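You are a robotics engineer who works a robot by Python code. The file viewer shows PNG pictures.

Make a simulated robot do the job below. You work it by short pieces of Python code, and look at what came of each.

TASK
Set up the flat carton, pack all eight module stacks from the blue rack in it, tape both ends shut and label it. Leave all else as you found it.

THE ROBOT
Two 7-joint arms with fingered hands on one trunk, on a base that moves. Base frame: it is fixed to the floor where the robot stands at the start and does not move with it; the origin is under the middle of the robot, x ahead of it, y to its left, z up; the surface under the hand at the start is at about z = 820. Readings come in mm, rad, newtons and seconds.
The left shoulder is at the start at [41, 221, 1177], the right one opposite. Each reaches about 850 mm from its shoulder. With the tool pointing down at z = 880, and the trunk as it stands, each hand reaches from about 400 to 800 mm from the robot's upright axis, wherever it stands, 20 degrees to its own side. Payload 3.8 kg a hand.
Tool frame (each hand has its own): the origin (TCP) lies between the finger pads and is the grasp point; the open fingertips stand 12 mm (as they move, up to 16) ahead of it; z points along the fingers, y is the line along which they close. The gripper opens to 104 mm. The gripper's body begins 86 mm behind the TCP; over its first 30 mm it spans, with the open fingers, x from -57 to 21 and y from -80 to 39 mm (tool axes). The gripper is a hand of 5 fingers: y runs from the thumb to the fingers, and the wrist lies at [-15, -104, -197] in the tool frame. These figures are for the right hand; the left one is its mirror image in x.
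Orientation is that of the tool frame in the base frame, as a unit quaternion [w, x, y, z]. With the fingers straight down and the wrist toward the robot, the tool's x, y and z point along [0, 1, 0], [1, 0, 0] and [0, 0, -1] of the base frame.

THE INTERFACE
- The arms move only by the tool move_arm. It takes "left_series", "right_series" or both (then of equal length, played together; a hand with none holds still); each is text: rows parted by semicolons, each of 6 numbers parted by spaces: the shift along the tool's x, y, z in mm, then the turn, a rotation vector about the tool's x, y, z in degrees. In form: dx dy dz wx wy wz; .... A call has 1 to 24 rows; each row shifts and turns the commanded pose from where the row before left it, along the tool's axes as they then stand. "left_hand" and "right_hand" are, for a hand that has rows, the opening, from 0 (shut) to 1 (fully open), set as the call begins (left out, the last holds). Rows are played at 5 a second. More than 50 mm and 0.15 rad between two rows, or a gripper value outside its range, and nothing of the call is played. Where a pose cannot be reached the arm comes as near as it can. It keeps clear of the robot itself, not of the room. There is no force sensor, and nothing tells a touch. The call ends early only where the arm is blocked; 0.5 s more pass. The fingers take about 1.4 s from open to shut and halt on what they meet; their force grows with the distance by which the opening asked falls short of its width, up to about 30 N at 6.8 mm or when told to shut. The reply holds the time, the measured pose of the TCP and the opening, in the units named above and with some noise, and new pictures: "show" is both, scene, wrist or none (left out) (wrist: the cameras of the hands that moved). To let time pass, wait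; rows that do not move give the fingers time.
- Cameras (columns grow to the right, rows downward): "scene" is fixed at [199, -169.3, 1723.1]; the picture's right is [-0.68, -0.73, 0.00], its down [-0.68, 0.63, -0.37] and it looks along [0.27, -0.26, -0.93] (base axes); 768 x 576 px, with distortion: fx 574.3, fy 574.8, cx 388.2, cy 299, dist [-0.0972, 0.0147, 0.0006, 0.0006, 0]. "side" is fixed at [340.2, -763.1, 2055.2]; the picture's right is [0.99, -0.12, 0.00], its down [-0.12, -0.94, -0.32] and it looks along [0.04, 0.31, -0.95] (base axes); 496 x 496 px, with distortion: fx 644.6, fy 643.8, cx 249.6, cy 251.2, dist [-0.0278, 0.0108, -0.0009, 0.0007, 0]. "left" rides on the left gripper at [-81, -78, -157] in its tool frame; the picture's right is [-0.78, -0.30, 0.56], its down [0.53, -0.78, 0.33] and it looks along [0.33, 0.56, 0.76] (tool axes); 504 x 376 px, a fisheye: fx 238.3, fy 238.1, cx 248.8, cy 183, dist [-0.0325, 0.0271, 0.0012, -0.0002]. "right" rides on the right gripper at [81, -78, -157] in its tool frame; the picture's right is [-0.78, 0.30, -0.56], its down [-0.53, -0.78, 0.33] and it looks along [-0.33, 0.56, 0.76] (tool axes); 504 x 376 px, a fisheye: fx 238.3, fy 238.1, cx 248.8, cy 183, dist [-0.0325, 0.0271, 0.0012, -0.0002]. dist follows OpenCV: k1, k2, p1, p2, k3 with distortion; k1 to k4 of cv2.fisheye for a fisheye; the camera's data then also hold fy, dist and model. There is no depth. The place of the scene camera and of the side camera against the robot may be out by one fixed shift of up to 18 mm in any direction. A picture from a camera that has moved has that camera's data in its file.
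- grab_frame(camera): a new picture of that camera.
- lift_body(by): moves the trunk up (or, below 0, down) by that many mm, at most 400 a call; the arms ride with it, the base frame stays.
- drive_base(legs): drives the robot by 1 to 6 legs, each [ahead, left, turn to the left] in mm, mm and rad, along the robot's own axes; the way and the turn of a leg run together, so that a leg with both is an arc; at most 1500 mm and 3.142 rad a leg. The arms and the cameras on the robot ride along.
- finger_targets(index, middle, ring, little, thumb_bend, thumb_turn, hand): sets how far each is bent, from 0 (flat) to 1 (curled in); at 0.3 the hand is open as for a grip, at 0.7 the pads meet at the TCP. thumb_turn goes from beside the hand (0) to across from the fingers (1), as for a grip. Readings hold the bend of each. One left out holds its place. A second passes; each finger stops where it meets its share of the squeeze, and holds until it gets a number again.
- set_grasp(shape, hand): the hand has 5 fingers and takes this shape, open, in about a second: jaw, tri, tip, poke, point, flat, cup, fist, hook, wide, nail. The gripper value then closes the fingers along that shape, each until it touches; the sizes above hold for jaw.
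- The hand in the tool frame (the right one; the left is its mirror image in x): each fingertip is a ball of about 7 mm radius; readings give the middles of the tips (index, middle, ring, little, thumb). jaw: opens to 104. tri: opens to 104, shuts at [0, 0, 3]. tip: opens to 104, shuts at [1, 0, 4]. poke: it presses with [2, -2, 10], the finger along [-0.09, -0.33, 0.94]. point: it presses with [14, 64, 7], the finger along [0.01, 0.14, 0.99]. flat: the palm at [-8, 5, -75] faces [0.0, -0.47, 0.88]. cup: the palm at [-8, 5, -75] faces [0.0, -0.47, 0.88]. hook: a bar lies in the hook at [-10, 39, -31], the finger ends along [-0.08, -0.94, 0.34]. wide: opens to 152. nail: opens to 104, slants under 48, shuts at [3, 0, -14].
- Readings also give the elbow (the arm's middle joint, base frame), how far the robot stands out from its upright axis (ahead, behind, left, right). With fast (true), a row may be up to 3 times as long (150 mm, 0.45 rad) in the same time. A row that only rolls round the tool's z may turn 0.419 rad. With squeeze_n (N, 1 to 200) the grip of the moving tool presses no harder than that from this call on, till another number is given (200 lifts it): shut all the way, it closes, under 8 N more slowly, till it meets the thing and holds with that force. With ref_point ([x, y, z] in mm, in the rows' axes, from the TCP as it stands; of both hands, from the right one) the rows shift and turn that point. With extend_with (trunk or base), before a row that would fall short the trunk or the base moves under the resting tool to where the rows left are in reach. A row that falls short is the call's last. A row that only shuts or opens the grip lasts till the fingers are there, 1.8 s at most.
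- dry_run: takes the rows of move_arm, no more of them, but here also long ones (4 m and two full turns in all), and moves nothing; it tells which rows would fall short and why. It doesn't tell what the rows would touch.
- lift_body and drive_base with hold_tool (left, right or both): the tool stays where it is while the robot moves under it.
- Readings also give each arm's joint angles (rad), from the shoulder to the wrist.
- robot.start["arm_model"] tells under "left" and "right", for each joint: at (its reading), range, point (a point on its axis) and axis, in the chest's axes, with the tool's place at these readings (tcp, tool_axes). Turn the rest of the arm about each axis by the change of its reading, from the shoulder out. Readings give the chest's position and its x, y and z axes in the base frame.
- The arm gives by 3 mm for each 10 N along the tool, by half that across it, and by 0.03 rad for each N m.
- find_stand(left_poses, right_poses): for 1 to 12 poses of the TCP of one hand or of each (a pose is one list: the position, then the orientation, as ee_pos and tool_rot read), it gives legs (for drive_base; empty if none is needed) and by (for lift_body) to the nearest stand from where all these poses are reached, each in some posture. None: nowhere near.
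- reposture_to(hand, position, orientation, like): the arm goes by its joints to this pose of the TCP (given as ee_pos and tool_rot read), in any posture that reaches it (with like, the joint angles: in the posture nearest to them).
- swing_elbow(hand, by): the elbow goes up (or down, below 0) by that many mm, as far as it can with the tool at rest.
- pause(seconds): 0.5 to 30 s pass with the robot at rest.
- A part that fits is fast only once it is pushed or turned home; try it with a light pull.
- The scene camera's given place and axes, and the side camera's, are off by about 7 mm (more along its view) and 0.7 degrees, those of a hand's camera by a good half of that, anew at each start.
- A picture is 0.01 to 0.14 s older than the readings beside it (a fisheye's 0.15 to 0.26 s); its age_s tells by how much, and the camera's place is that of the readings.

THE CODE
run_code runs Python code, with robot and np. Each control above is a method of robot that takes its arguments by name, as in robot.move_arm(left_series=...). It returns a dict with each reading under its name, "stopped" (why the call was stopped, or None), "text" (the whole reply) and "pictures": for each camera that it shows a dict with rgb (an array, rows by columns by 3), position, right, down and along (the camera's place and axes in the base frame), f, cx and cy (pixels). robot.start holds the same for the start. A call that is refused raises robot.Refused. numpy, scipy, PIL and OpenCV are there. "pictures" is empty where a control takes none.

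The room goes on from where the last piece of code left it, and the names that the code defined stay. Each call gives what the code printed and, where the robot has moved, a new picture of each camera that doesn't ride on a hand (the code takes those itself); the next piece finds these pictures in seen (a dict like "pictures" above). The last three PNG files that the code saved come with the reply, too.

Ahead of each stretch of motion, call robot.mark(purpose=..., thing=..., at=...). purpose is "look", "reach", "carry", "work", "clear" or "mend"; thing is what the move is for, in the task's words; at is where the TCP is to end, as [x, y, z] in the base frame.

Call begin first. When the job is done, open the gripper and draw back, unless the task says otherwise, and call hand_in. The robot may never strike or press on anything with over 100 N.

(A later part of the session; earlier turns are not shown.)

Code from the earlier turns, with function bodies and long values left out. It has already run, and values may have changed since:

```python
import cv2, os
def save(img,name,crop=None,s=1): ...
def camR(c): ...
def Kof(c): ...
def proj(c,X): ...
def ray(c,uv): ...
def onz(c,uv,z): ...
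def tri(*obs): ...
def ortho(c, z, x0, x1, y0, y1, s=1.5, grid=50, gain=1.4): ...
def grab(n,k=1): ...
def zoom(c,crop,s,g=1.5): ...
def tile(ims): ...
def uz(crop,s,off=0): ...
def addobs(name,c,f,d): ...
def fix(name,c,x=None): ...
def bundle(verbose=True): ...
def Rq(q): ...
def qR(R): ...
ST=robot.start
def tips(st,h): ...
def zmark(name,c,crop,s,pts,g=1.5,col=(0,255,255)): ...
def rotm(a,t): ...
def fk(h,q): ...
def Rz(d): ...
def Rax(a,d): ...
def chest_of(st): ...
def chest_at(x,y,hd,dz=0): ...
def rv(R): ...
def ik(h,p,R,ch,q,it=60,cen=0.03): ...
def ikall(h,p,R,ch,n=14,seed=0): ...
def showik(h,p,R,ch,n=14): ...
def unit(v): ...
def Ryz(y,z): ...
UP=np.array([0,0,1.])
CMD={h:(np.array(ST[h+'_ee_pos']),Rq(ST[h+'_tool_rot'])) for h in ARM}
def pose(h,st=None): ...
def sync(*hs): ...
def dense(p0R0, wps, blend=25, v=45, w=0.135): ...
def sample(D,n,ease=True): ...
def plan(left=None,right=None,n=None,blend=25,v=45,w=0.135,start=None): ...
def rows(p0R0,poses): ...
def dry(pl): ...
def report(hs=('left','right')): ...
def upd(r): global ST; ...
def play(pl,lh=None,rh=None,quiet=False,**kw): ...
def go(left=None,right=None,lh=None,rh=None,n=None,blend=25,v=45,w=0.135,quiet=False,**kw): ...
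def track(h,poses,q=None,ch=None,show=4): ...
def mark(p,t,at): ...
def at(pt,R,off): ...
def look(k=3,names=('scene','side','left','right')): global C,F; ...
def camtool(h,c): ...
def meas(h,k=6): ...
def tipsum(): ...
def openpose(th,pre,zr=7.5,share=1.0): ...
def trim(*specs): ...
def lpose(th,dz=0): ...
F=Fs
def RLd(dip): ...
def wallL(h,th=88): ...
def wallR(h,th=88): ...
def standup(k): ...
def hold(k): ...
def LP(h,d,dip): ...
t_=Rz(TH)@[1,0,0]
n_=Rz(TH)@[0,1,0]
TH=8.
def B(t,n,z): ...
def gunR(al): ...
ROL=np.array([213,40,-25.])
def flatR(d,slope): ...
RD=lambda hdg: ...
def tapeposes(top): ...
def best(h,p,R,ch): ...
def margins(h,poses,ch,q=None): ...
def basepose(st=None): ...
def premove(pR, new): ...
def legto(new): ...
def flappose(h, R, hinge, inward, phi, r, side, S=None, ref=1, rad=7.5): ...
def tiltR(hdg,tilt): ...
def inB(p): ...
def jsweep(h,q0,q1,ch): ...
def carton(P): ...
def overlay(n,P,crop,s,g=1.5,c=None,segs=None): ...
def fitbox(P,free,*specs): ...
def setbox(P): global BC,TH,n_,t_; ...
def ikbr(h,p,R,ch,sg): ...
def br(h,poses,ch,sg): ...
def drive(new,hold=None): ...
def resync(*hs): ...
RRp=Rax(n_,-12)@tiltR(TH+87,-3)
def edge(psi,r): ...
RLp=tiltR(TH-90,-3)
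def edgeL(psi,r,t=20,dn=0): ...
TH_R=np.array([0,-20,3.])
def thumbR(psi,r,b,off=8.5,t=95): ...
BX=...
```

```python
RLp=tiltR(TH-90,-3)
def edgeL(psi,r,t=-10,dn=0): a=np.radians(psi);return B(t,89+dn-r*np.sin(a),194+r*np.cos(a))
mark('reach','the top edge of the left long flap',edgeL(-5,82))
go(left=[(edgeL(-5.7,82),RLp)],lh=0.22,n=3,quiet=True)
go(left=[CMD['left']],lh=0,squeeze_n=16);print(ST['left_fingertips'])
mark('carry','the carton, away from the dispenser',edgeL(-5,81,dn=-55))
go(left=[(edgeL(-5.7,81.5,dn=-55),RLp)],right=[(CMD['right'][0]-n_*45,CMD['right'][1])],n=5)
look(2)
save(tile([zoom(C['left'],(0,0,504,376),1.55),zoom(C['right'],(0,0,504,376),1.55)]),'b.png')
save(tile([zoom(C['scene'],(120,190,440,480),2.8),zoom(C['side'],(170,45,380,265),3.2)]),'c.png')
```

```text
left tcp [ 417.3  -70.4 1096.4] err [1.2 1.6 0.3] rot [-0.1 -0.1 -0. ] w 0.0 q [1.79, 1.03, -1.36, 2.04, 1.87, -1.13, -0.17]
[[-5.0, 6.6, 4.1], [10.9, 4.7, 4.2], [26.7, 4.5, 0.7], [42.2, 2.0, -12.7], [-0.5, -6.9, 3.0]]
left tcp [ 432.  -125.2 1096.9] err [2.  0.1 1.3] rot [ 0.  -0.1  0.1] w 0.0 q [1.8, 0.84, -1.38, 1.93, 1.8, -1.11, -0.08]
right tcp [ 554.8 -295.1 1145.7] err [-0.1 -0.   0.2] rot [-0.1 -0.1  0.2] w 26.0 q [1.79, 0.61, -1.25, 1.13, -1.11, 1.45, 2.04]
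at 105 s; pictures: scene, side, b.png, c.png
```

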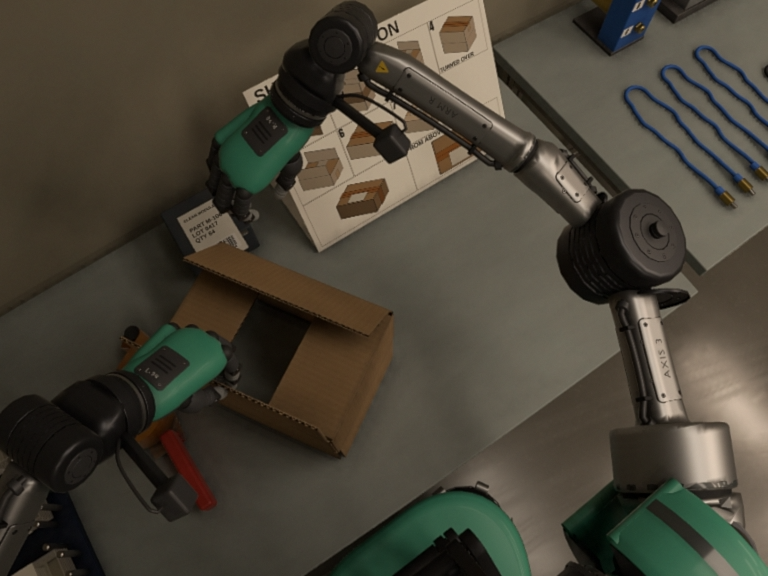

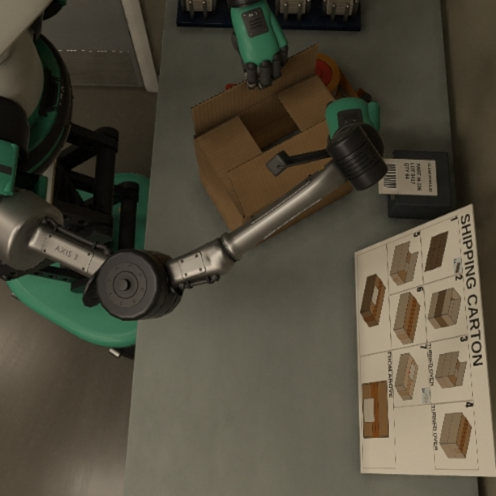

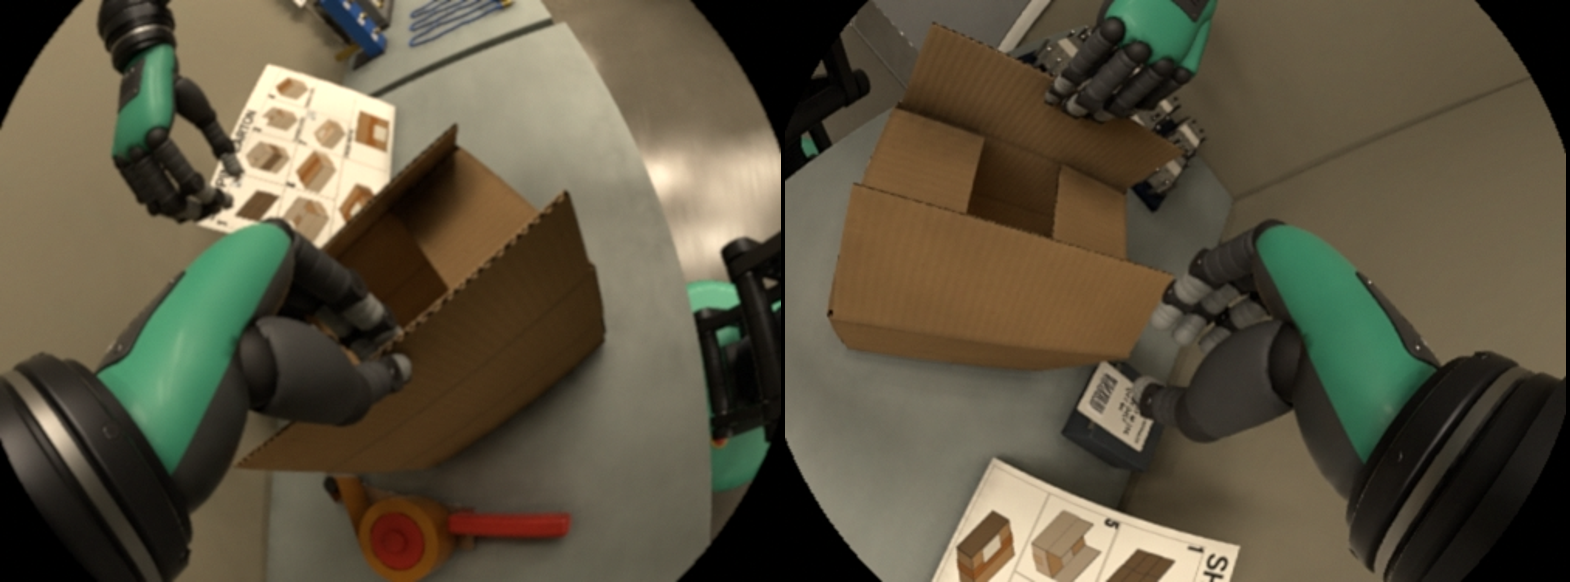

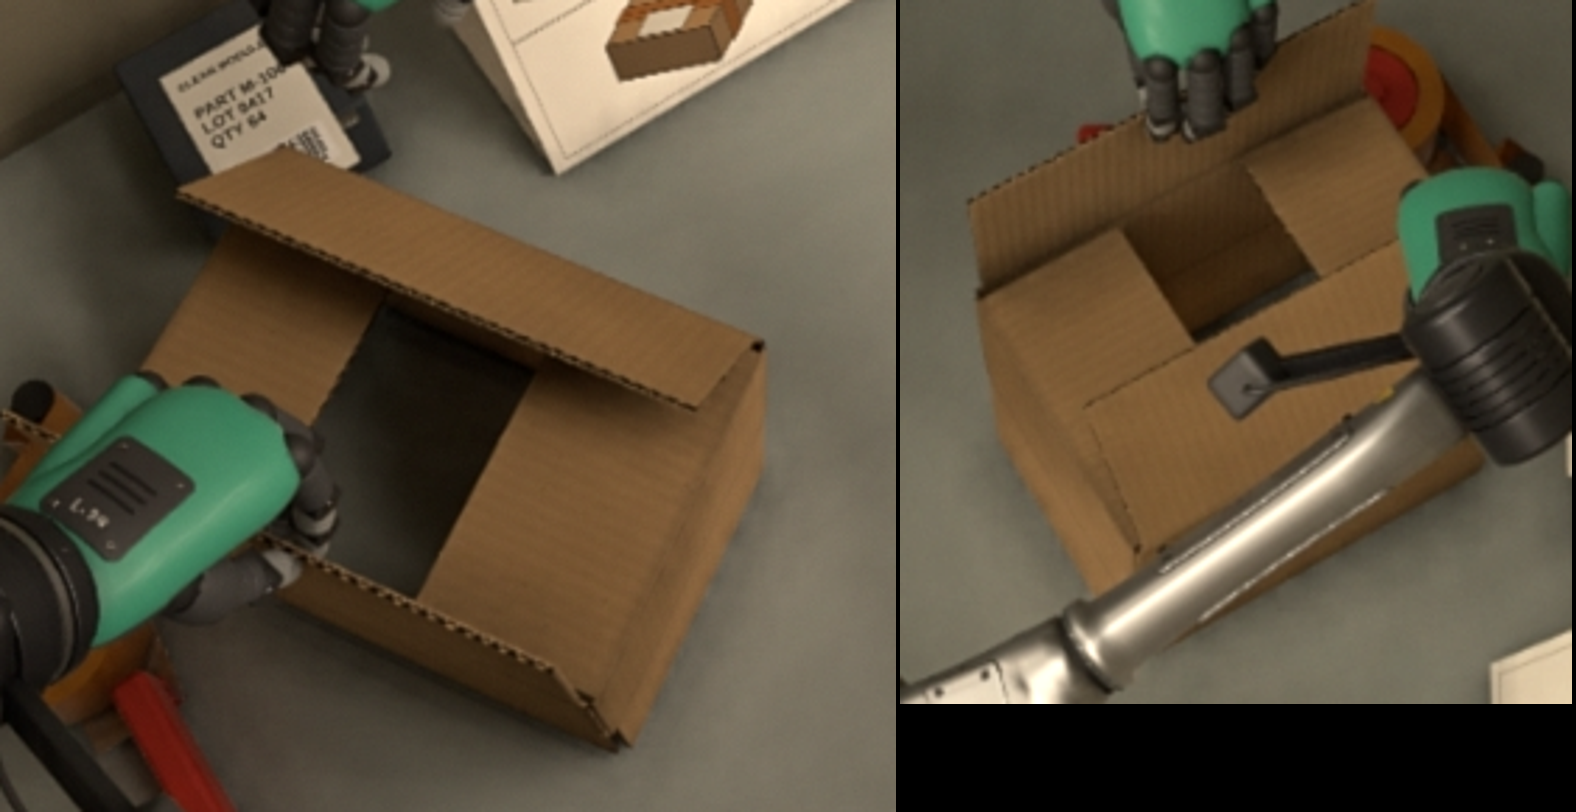

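```python
BX=fitbox({**BX,'h':22,'y':-205},['x','y','h','sk','n','f','l','r','zb'],
('scene',uz((120,190),2.8),dict(lfr=(180,193),lnr=(695,410),lhfr=(287,148),lhnr=(756,338),lnl=(551,671),lhnl=(583,697),gnl=(620,750))),
('side',uz((170,45),3.2,900),dict(lnl=(968,200),lnr=(1085,407),lhnr=(1137,551),lhnl=(980,294),lhfl=(1368,95),snl=(1122,228),sfl=(1248,165))),
('left',uz((0,0),1.55),dict(lnr=(456,124),lnl=(566,191),lfl=(235,468),lhnl=(593,266),gnl=(604,341))),
('right',uz((0,0),1.55,785),dict(lnl=(934,22),lnr=(853,184),lfr=(1174,273),lhfr=(1130,358),lhnr=(830,314),snl=(983,134),sfl=(1058,166),lhnl=(898,105),gnr=(846,347))))
setbox(BX)
def tapeposes(top): return [at(B(*p),gunR(a),ROL) for p,a in[((-155,0,top-45),15),((-143,0,top+12),15),((0,0,top+12),20),((143,0,top+12),30),((143,0,top-50),30),((150,0,top-50),5)]]
for base in [(-21,-105,-6.7,0),(-21,-105,-6.7,150),(-70,-100,-7,0),(-90,-110,-7,0)]:
    ch=chest_at(*base);print(base,'tape1',margins('left',tapeposes(194),ch),'| right',margins('right',[(B(50,0,205),Rax(n_,-a)@tiltR(TH+b,0)) for a,b in((0,90),(12,90),(12,70))],ch))
save(tile([overlay('left',BX,(0,0,504,376),1.55),overlay('right',BX,(0,0,504,376),1.55)]),'b.png')
```

```text
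{'x': 474.8, 'y': -207.2, 'h': 23.0, 'sk': -0.8, 'zb': 95.4, 'n': 85.6, 'f': 87.4, 'l': -3.1, 'r': 42.1}
resid mm {'lfr@0': 1.9, 'lnr@1': 1.3, 'lhfr@2': 0.0, 'lhnr@3': 2.5, 'lnl@4': 1.5, 'lhnl@5': 2.0, 'gnl@6': 4.6, 'lnl@7': 1.3, 'lnr@8': 3.8, 'lhnr@9': 2.4, 'lhnl@10': 1.9, 'lhfl@11': 2.2, 'snl@12': 1.6, 'sfl@13': 6.5, 'lnr@14': 4.3, 'lnl@15': 3.7, 'lfl@16': 0.6, 'lhnl@17': 1.6, 'gnl@18': 5.5, 'lnl@19': 1.3, 'lnr@20': 3.0, 'lfr@21': 3.0, 'lhfr@22': 2.3, 'lhnr@23': 3.4, 'snl@24': 8.8, 'sfl@25': 2.4, 'lhnl@26': 4.5, 'gnr@27': 2.4}
(-21, -105, -6.7, 0) tape1 0.15 0.19 0.43 0.79 0.72 0.58 | right 0.44 0.64 0.88
(-21, -105, -6.7, 150) tape1 0.25 0.19 0.42 0.65 0.61 0.55 | right 0.57 0.78 0.94
(-70, -100, -7, 0) tape1 0.26 0.29 0.47 0.88 0.77 0.58 | right  --  0.52 0.79
(-90, -110, -7, 0) tape1 0.28 0.32 0.50 0.90 0.87 0.60 | right  --  0.34 0.70
at 105 s; pictures: b.png
```

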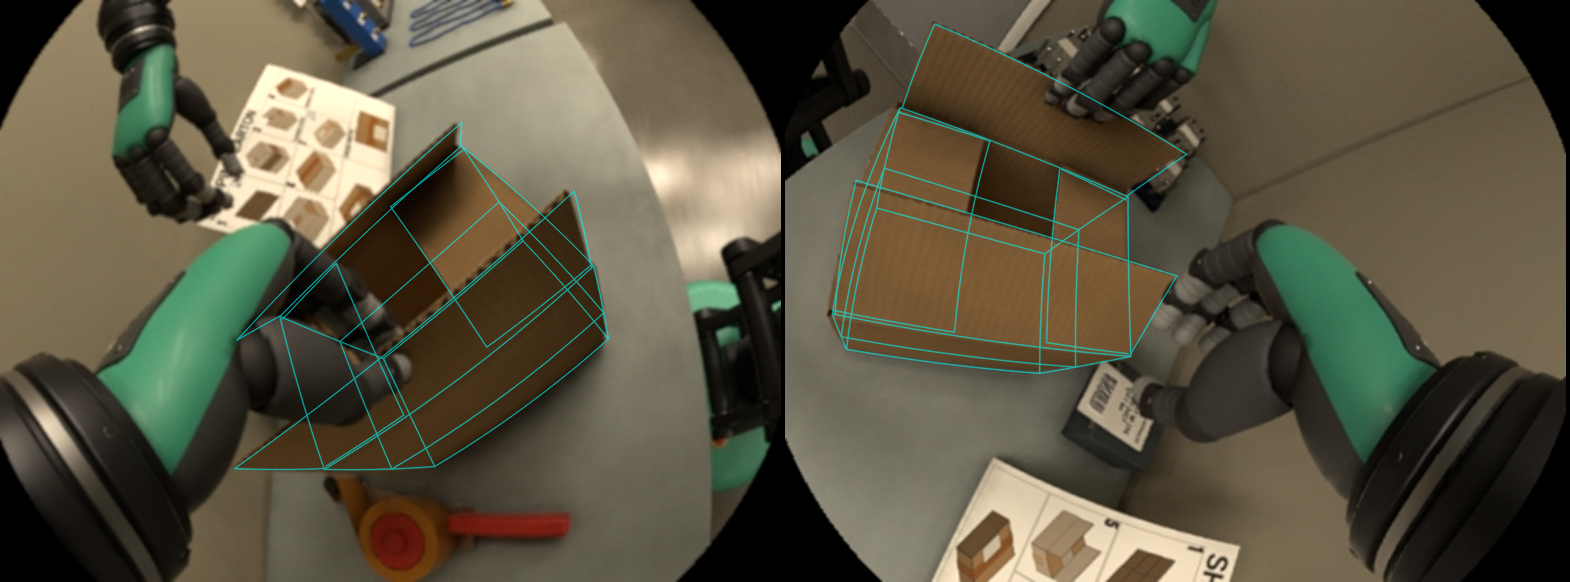

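```python
import inspect
look(3)
save(C['scene']['rgb'],'a.png');save(C['side']['rgb'],'b.png')
save(tile([C['left']['rgb'],C['right']['rgb']]) ,'c.png')
```

```text
at 105 s; pictures: a.png, b.png, c.png
```

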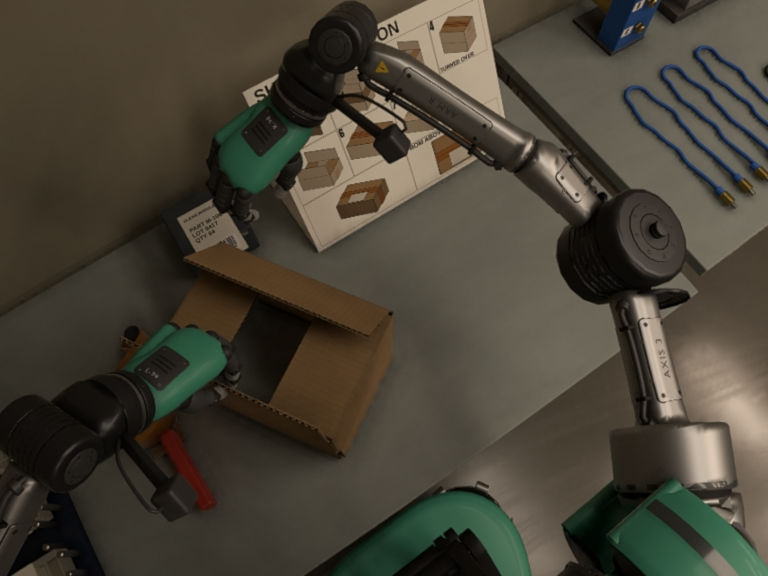

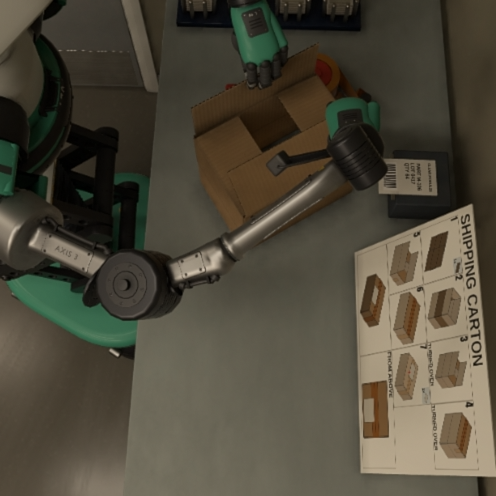

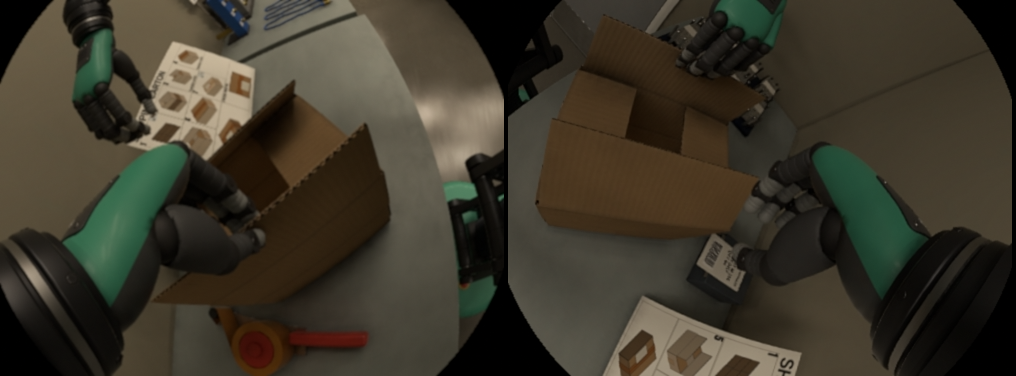

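```python
def planeview(c,o,ax,ay,xr,yr,s=4,gain=2.0,grid=10):
    xs=np.arange(xr[0],xr[1],1/s);ys=np.arange(yr[0],yr[1],1/s);XX,YY=np.meshgrid(xs,ys)
    P=o+XX.reshape(-1,1)*ax+YY.reshape(-1,1)*ay;uv=proj(c,P)
    im=cv2.remap(c['rgb'],uv[:,0].reshape(XX.shape).astype('f4'),uv[:,1].reshape(XX.shape).astype('f4'),cv2.INTER_CUBIC)
    im=np.clip(im*gain,0,255).astype('u1');ov=im.copy()
    if grid:
        for x in range(int(np.ceil(xr[0]/grid))*grid,int(xr[1])+1,grid):
            q=int(round((x-xr[0])*s));cv2.line(ov,(q,0),(q,im.shape[0]),(0,255,255),1)
            for I in(im,ov): cv2.putText(I,str(x),(q+1,10),0,0.35,(255,255,0),1)
        for y in range(int(np.ceil(yr[0]/grid))*grid,int(yr[1])+1,grid):
            r=int(round((y-yr[0])*s));cv2.line(ov,(0,r),(im.shape[1],r),(0,255,255),1)
            for I in(im,ov): cv2.putText(I,str(y),(1,r-1),0,0.35,(255,255,0),1)
        im=cv2.addWeighted(im,0.82,ov,0.18,0)
    return im
p,R=pose('left');print(ST['left_fingertips'])
a=planeview(F['left'],p+R@[-6,0,0],R[:,1],R[:,2],(-70,90),(-110,30),4,2.5)
b=planeview(F['scene'],p+R@[-6,0,0],R[:,1],R[:,2],(-70,90),(-110,30),4,2.0)
save(tile([a,b]),'a.png')
save(tile([overlay('scene',BX,(130,200,430,500),2.2),overlay('side',BX,(170,20,400,270),2.6)]),'b.png')
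print(inB(p))
```

```text
[[-4.7, 7.1, 4.2], [10.9, 4.7, 4.2], [27.8, 2.9, 1.1], [42.2, 2.0, -12.7], [-1.1, -7.0, 3.2]]
[ -7.4  92.2 276.4]
at 105 s; pictures: a.png, b.png
```

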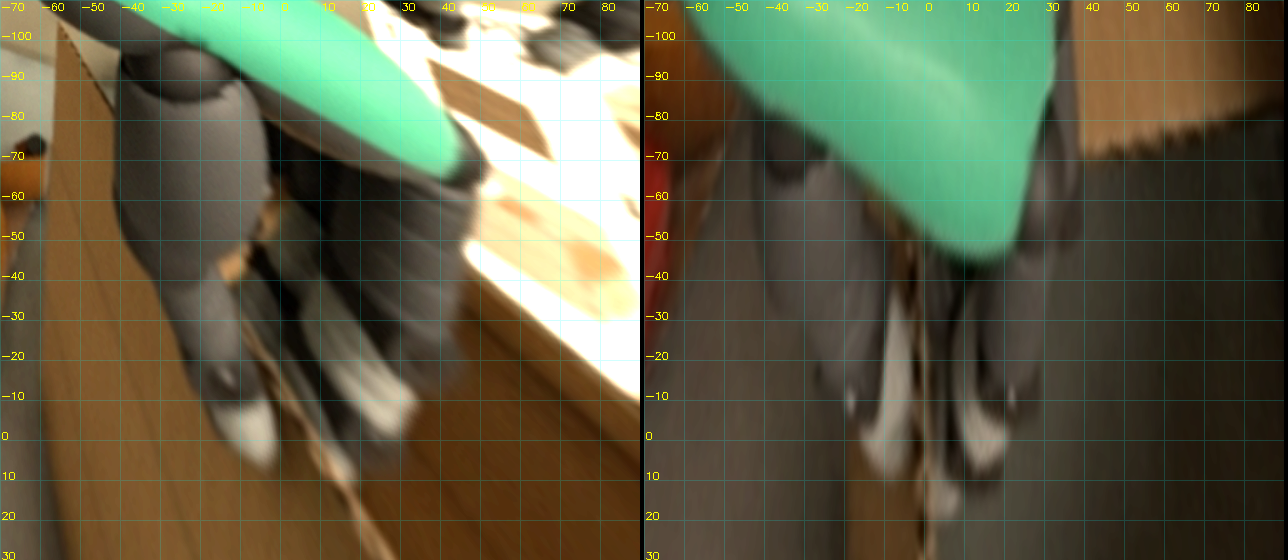

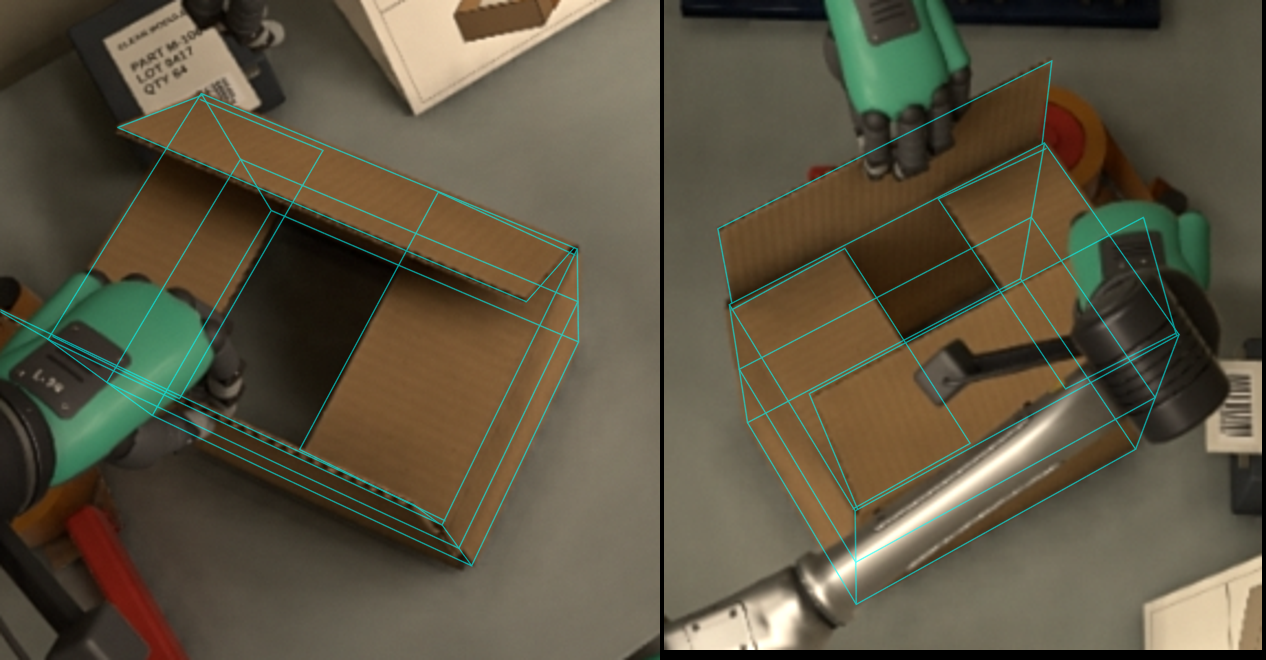

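```python
for hd in (90,80,70):
  for ln in (0,-8,-14):
    R=Rax(n_,ln)@tiltR(TH+hd,0)
    pl=plan(right=[(B(92,-4,305),R),(B(92,0,198),R)])
    print(hd,ln,end=' ');q=track('right',pl['right'],show=0);print('   ',np.round(q,2).tolist())
```

```text
90 0 right worst margin 0.06 err 11 step 0.48
    [1.73, -0.08, -1.49, 0.28, -0.99, 1.72, 1.49]
90 -8 right worst margin 0.35 err 0 step 0.19
    [1.73, 0.2, -1.52, 0.78, -0.95, 1.48, 1.58]
90 -14 right worst margin 0.48 err 0 step 0.11
    [1.7, 0.31, -1.48, 0.97, -0.99, 1.36, 1.59]
80 0 right worst margin 0.32 err 0 step 0.33
    [1.73, 0.14, -1.52, 0.67, -0.96, 1.52, 1.77]
80 -8 right worst margin 0.49 err 0 step 0.15
    [1.7, 0.3, -1.48, 0.95, -1.0, 1.35, 1.79]
80 -14 right worst margin 0.58 err 0 step 0.11
    [1.67, 0.39, -1.45, 1.1, -1.05, 1.24, 1.78]
70 0 right worst margin 0.47 err 0 step 0.18
    [1.73, 0.25, -1.52, 0.87, -0.99, 1.37, 1.98]
70 -8 right worst margin 0.58 err 0 step 0.11
    [1.69, 0.38, -1.48, 1.09, -1.05, 1.22, 1.99]
70 -14 right worst margin 0.60 err 0 step 0.08
    [1.66, 0.46, -1.45, 1.23, -1.09, 1.11, 1.98]
at 105 s; pictures: none, as the robot has not moved
```

```python
RL0=CMD['left'][1].copy();print(inB(CMD['left'][0]))
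RH=Rax(n_,-6)@tiltR(TH+80,0)
t0=inB(CMD['left'][0])[0]
Lw=[(edgeL(ps,r,t0),Rax(t_,0.4*max(ps,0))@RL0) for ps,r in[(2,78.5),(10,77.5),(20,77.5),(30,77.5),(40,77.5),(50,78)]]
pl=plan(left=Lw,right=[(B(88,-4,308),RH)],n=9,blend=5)
dry(pl)
mark('work','fold the left long flap of the carton',Lw[-1][0])
play(pl,rh=0.76)
look(3)
save(tile([overlay('scene',{**BX,'l':50},(130,200,430,500),2.2),overlay('side',{**BX,'l':50},(170,20,400,270),2.6)]),'b.png')
save(tile([zoom(C['left'],(0,0,504,376),1.3,1.8),zoom(C['right'],(0,0,504,376),1.3,1.8)]),'c.png')
```

```text
[ -9.3  92.9 275.1]
dry n=9: every row is in reach
left fingertips at the last pose, as now bent (base frame): [[451.0, -191.0, 1059.0], [466.0, -185.0, 1059.0], [482.0, -180.0, 1063.0], [497.0, -178.0, 1074.0], [452.0, -177.0, 1064.0]]
right fingertips at the last pose, as now bent (base frame): [[548.0, -158.0, 1125.0], [564.0, -154.0, 1126.0], [579.0, -150.0, 1132.0], [592.0, -146.0, 1145.0], [563.0, -197.0, 1126.0]]
left tcp [ 455.1 -183.9 1072.1] err [ 0.3 -0.   7.5] rot [ 0.3  0.2 -0. ] w 0.0 q [1.86, 0.38, -1.48, 1.47, 1.8, -1.4, -0.07]
right tcp [ 557.5 -176.6 1129.8] err [ 0.1 -0.1  1.3] rot [-0.2 -0.2 -0.1] w 80.3 q [1.83, 0.18, -1.29, 0.73, -1.08, 1.62, 1.86]
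at 107 s; pictures: scene, side, b.png, c.png
```

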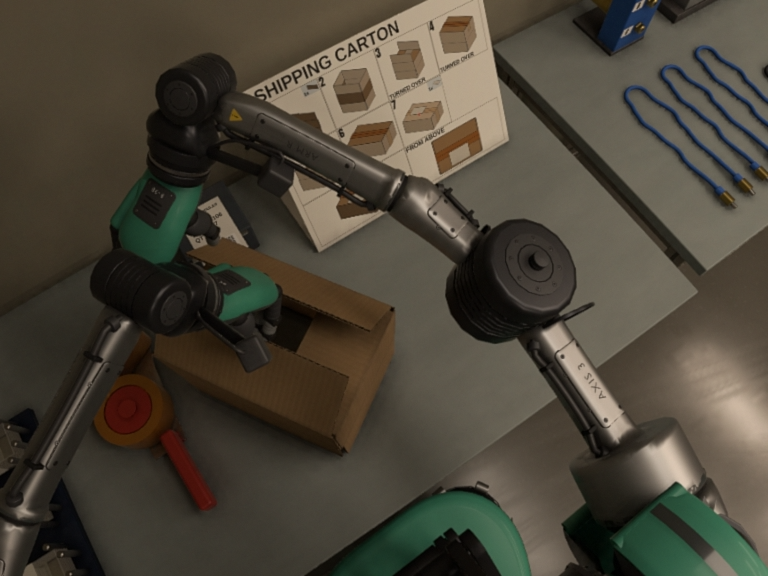

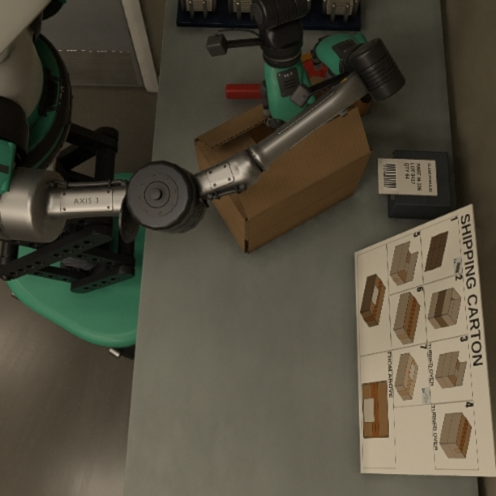

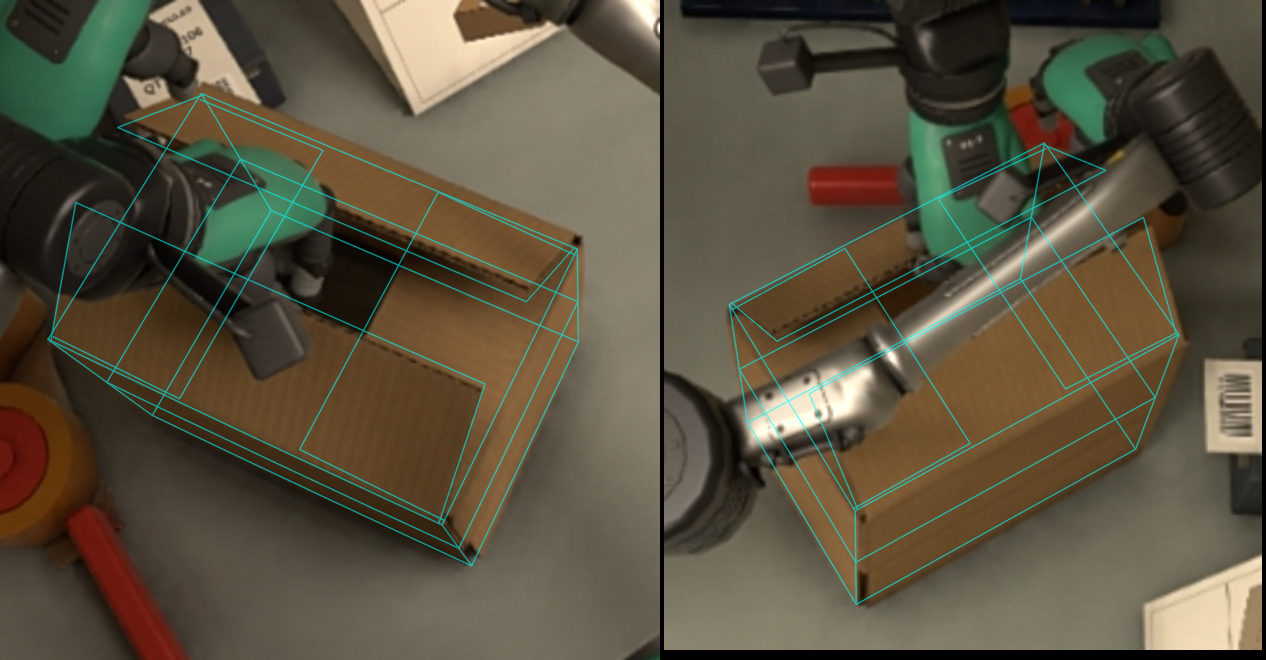

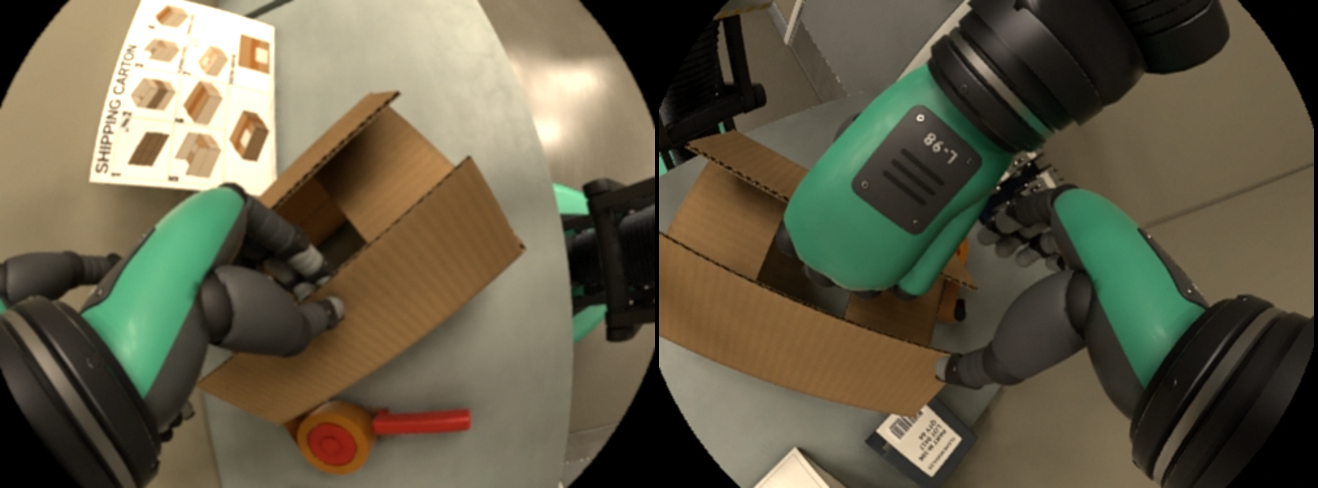

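```python
cs=(130,200,430,500);cd=(170,20,400,270)
BX1=fitbox({**BX,'l':50},['x','y','h','sk','l','r'],
 ('scene',uz(cs,2.2,0),{'wnr':(581,240),'lnr':(534,290),'lnl':(484,386),'wnl':(470,560),'wfl':(52,340),'lfr':(121,119)}),
 ('side',uz(cd,2.6,664),{'wnr':(860,514),'wnl':(731,308),'wfr':(1184,340),'lnl':(774,337),'lfr':(1150,226)}))
save(tile([overlay('scene',BX1,cs,2.2),overlay('side',BX1,cd,2.6)]),'b.png')
save(tile([overlay('left',BX1,(0,0,504,376),1.3,1.8),overlay('right',BX1,(0,0,504,376),1.3,1.8)]),'c.png')
```

```text
{'x': 475.4, 'y': -211.1, 'h': 23.2, 'sk': -0.3, 'zb': 95.4, 'n': 85.6, 'f': 87.4, 'l': 44.9, 'r': 40.2}
resid mm {'wnr@0': 1.6, 'lnr@1': 1.6, 'lnl@2': 1.4, 'wnl@3': 26.2, 'wfl@4': 3.1, 'lfr@5': 1.1, 'wnr@6': 1.5, 'wnl@7': 2.0, 'wfr@8': 2.3, 'lnl@9': 1.0, 'lfr@10': 3.1}
at 107 s; pictures: b.png, c.png
```

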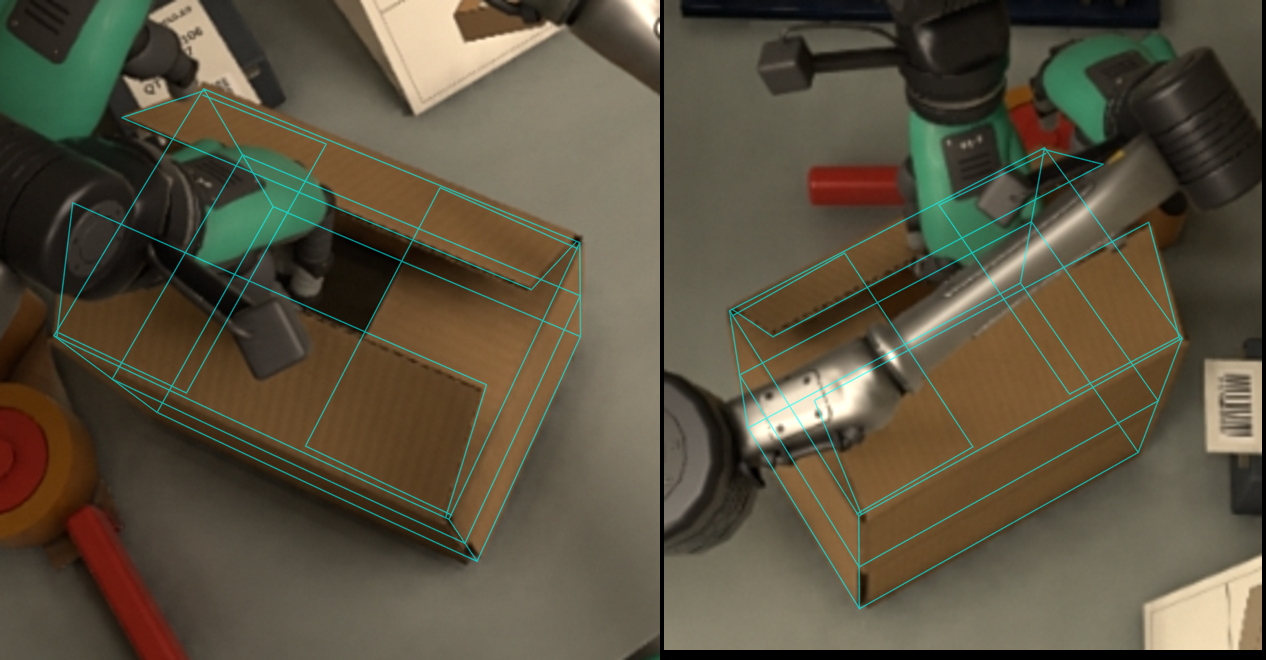

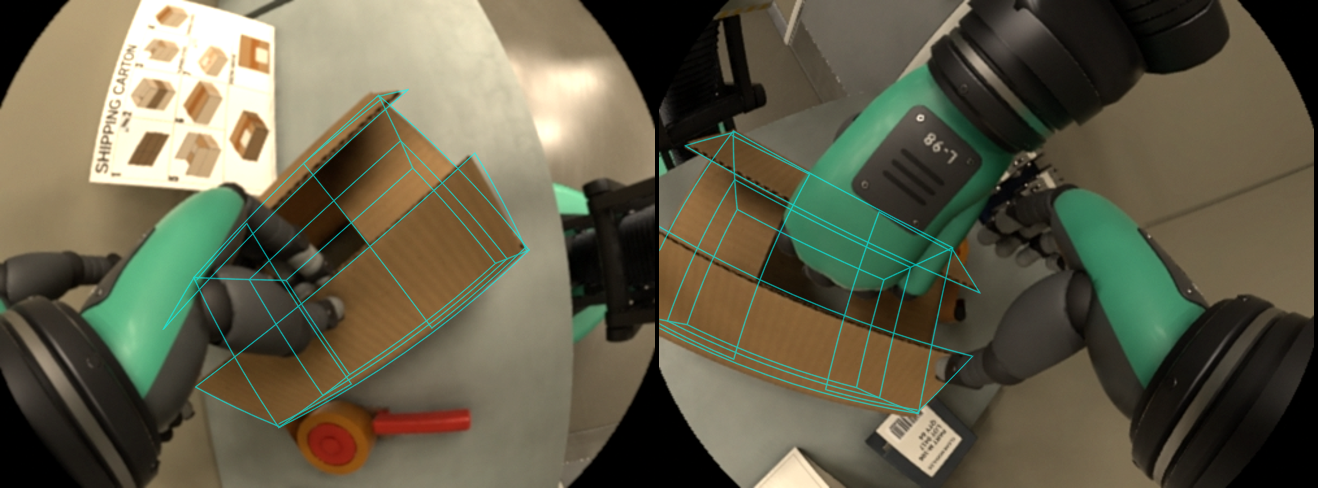

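```python
BX=BX1;setbox(BX)
RH=Rax(n_,-6)@tiltR(TH+80,0)
T=np.array(ST['right_fingertips']);print(T)
def flapdist(P,psi,side):
    b=inB(P);a=np.radians(psi);dn=89-side*b[1];dz=b[2]-194
    return np.round([b[0],dn*np.sin(a)+dz*np.cos(a),-dn*np.cos(a)+dz*np.sin(a)],1)  # t, radius, height over the flap's middle plane
for nn in (-6,-3,0):
  for z in (258,252):
    P=B(88,nn,z)+T@RH.T
    print(nn,z,[flapdist(P[i],45,1).tolist() for i in range(4)],flapdist(P[4],40,-1))
print([inB(x) for x in tips(ST,'left')])
```

```text
[[  6.5  46.5   3.5]
 [-10.9  46.1   4.4]
 [-26.8  47.1  -0.2]
 [-42.7  48.3 -13.8]
 [  0.7 -48.6   2.7]]
-6 258 [[90.0, 76.9, 8.9], [107.1, 80.0, 7.1], [122.4, 85.6, 10.3], [136.7, 97.5, 19.9]] [79.2 68.9 11.8]
-6 252 [[90.0, 72.7, 4.7], [107.1, 75.7, 2.9], [122.4, 81.4, 6.0], [136.7, 93.2, 15.7]] [79.2 64.3  7.9]
-3 258 [[90.0, 74.8, 11.0], [107.1, 77.8, 9.3], [122.4, 83.5, 12.4], [136.7, 95.3, 22.0]] [79.2 70.8  9.5]
-3 252 [[90.0, 70.5, 6.8], [107.1, 73.6, 5.0], [122.4, 79.3, 8.2], [136.7, 91.1, 17.8]] [79.2 66.2  5.6]
0 258 [[90.0, 72.7, 13.2], [107.1, 75.7, 11.4], [122.4, 81.4, 14.5], [136.7, 93.2, 24.1]] [79.2 72.8  7.2]
0 252 [[90.0, 68.4, 8.9], [107.1, 71.5, 7.1], [122.4, 77.1, 10.3], [136.7, 89.0, 19.9]] [79.2 68.2  3.3]
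[array([-14.1,  29.4, 244.5]), array([  2.8,  27.9, 245.4]), array([ 19.1,  24.9, 248.2]), array([ 33.5,  21.4, 260.9]), array([ -6.9,  40.7, 250.9])]
at 107 s; pictures: none, as the robot has not moved
```

```python
a=ortho(F['scene'],862,370,730,-110,110,2.4,50,1.8)
b=ortho(F['left'],862,370,730,-110,110,2.4,50,2.0)
c=ortho(F['side'],862,370,730,-110,110,2.4,50,1.8)
save(tile([a,b,c]),'a.png')
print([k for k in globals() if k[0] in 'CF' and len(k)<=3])
```

```text
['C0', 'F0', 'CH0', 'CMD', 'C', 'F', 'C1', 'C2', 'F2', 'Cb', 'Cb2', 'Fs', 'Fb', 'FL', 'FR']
at 107 s; pictures: a.png
```

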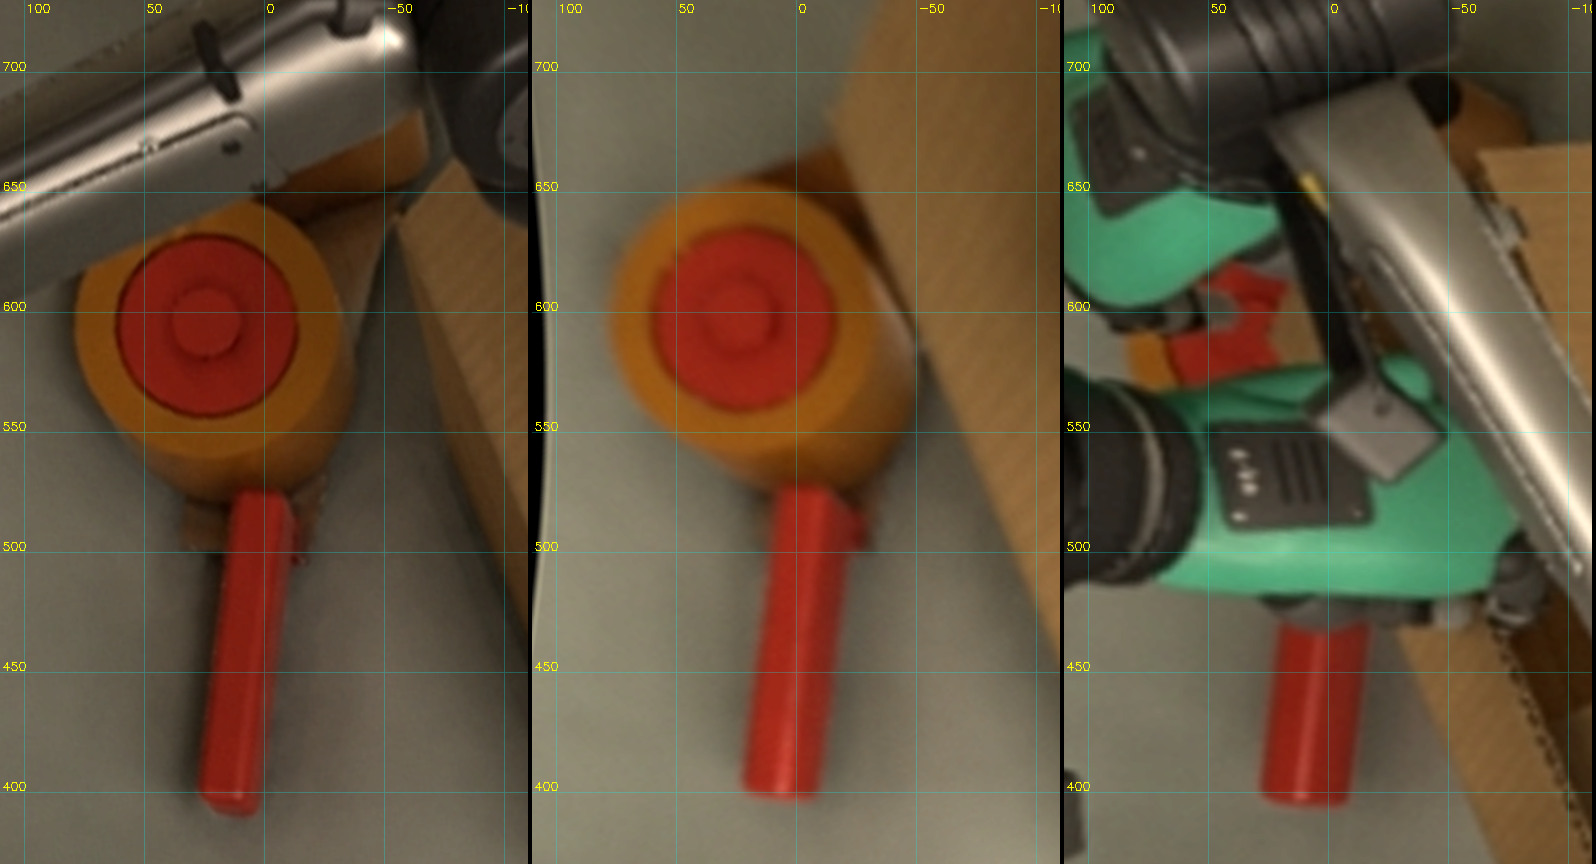

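```python
GH=-6.0;gx=Rz(GH)@[1,0,0];G0=np.c_[gx,np.cross(-UP,gx),-UP];G0p=np.array([478,7.8,848.5])  # gun frame on the handle axis
print(G0)
def gripR(be,ga): return Rax([0,1,0],-be)@Rax([0,0,1],ga)   # tool in gun frame
TLs=np.array([[-6,18,5],[11,18,5],[27,18,1],[42,18,-13],[0,-18,4.]])
for be,ga in((12,15),(12,20)):
    A=gripR(be,ga);out=[]
    for i,tp in enumerate(TLs):
        w=18.5 if i<4 else -18.5
        y=(w-A[1,0]*tp[0]-A[1,2]*tp[2])/A[1,1];out.append(np.r_[A@[tp[0],y,tp[2]],y].round(1).tolist())
    print(be,ga,out)
ROLG=np.array([210,37,-4.])
def gunG(al): return gunR(al)
def tapeP(top,A,off=np.zeros(3)):
    return [(B(*p)-gunR(a)@(ROLG-off),gunR(a)@A) for p,a in[((-160,0,top-45),15),((-143,0,top+12),15),((0,0,top+12),20),((143,0,top+12),30),((143,0,top-50),30),((150,0,top-50),0)]]
ch=chest_of(ST)
for be,ga in((0,0),(12,0),(12,15),(12,20)):
    A=gripR(be,ga)
    P=[(G0p,G0@A)]+tapeP(196,A)
    o=[ikbr('left',p,R,ch,-1) for p,R in P];print(be,ga,[('%.2f'%r[2] if r else '--') for r in o])
    if ga==15:
        for r,(p,R) in zip(o,P): print('   ',p.round(),None if not r else (np.round(r[0],2).tolist(),r[3].round()))
```

```text
[[ 1.  -0.1 -0. ]
 [-0.1 -1.  -0. ]
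 [ 0.   0.  -1. ]]
12 15 [[-12.0, 18.5, 2.6, 20.8], [5.3, 18.5, 6.2, 16.2], [22.3, 18.5, 5.8, 11.9], [40.4, 18.5, -4.7, 7.9], [4.0, -18.5, 4.9, -19.2]]
12 20 [[-13.9, 18.5, 2.2, 21.9], [3.8, 18.5, 5.9, 15.7], [21.3, 18.5, 5.6, 9.9], [39.8, 18.5, -4.8, 4.4], [5.8, -18.5, 5.3, -19.7]]
0 0 ['0.82', '0.07', '0.12', '0.35', '0.75', '0.68', '0.51']
12 0 ['0.63', '0.10', '0.11', '0.31', '0.47', '0.47', '0.48']
12 15 ['0.48', '0.13', '0.12', '0.32', '0.49', '0.48', '0.50']
    [478.   8. 848.] ([1.16, 0.71, -1.16, 1.24, 1.91, -1.53, -1.33], array([ 282.,  253., 1069.]))
    [ 347. -270. 1184.] ([0.16, -0.08, -1.02, 2.38, -0.88, -0.94, 2.2], array([ 75.,  58., 889.]))
    [ 363. -264. 1241.] ([0.46, -0.11, -0.97, 2.39, -0.69, -1.18, 2.17], array([158.,  41., 913.]))
    [ 511. -200. 1238.] ([0.6, 0.0, -0.52, 2.19, -0.18, -1.0, 2.09], array([208.,  78., 931.]))
    [ 676. -130. 1229.] ([0.87, 0.09, -0.26, 1.7, 0.25, -0.84, 1.96], array([272., 102., 985.]))
    [ 676. -130. 1167.] ([0.73, 0.08, -0.26, 1.69, 0.25, -0.71, 1.92], array([243., 104., 956.]))
    [ 581. -170. 1176.] ([0.5, 0.1, -0.37, 1.91, -0.01, -0.34, 1.73], array([187., 113., 917.]))
12 20 ['0.43', '0.14', '0.13', '0.33', '0.49', '0.49', '0.51']
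at 107 s; pictures: none, as the robot has not moved
```

```python
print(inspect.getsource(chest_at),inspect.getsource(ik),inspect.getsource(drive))
A=gripR(12,15)
P=[(G0p,G0@A)]+tapeP(196,A)
import time
t1=time.time()
for (x,y,dg,dz) in [(-21,-105,-6.7,0),(-21,-105,-6.7,100),(-21,-105,-6.7,180),(-21,-105,-6.7,-100),(-70,-105,-6.7,0),(-70,-105,-6.7,100),(-21,-50,-6.7,0),(-21,-50,-6.7,100),(-21,-105,10,0),(-21,-105,10,100),(-40,-60,5,60)]:
    ch=chest_at(x,y,dg,dz)
    o=[ikbr('left',p,R,ch,-1) for p,R in [P[0],P[1],P[2],P[4],P[6]]]
    o2=[ikbr('right',B(t,0,198),RH,ch,1) for t in (88,50)]
    print((x,y,dg,dz),[('%.2f'%r[2] if r else '--') for r in o],[('%.2f'%r[2] if r else '--') for r in o2],o[1][3].round() if o[1] else None)
print(time.time()-t1)
print(ST['text'][:1500])
```

```text
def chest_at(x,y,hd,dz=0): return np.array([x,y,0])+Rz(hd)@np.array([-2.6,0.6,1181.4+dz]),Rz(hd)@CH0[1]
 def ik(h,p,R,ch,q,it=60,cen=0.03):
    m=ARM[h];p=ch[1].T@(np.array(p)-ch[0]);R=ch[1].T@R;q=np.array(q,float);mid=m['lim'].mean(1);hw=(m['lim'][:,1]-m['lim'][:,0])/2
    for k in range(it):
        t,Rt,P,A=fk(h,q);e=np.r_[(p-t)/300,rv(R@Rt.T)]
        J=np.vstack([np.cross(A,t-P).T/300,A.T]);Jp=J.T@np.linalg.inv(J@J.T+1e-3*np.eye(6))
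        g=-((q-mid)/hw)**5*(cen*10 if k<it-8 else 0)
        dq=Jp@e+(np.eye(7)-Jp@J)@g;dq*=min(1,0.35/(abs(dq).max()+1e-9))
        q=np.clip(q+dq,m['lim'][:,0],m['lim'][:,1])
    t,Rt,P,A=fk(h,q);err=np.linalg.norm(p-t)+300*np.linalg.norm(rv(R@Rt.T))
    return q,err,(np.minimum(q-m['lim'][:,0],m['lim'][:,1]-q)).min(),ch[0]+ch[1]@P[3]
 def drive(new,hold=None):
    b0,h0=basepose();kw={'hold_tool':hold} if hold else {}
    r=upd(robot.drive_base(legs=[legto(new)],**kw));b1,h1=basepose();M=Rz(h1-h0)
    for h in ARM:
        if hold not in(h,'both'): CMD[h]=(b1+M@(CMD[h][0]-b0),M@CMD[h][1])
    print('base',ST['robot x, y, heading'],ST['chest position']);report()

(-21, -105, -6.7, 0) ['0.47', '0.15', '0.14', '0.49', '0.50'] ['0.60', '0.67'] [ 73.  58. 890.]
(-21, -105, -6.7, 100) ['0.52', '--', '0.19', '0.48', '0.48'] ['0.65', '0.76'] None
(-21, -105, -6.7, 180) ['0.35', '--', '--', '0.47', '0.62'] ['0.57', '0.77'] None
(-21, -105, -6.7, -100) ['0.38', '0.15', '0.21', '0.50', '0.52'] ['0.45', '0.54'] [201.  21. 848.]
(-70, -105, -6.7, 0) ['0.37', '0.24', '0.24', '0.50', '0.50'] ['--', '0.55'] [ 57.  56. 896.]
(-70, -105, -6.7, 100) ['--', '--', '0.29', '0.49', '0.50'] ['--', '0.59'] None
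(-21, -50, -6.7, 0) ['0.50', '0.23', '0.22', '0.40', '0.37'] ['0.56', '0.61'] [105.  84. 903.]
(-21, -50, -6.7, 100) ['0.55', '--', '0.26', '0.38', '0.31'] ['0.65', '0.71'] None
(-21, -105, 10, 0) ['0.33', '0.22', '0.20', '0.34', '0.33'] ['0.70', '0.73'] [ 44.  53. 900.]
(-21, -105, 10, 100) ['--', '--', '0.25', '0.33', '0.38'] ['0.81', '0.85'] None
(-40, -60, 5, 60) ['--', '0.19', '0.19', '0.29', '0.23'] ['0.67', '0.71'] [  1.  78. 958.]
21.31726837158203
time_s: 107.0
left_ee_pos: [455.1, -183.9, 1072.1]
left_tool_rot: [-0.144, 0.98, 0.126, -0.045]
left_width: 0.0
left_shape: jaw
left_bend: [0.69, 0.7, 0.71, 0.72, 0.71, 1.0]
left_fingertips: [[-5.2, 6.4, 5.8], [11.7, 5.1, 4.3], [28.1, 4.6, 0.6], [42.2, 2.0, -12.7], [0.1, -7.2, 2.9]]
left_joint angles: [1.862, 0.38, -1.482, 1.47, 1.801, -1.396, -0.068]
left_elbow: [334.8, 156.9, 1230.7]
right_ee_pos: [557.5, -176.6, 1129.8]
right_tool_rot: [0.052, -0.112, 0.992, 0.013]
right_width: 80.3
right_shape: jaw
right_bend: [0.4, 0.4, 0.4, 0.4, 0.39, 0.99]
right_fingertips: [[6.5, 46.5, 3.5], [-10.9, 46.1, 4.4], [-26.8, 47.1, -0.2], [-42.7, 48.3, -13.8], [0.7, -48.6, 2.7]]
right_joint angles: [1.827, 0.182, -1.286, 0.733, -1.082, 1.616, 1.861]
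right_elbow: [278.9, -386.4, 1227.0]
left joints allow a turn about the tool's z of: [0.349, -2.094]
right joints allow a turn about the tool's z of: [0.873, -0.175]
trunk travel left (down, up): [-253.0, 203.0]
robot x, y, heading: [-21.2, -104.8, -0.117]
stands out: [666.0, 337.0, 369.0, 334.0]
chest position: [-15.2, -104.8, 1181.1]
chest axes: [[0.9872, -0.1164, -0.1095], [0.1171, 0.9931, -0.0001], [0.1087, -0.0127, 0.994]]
at 107 s; pictures: none, as the robot has not moved
```

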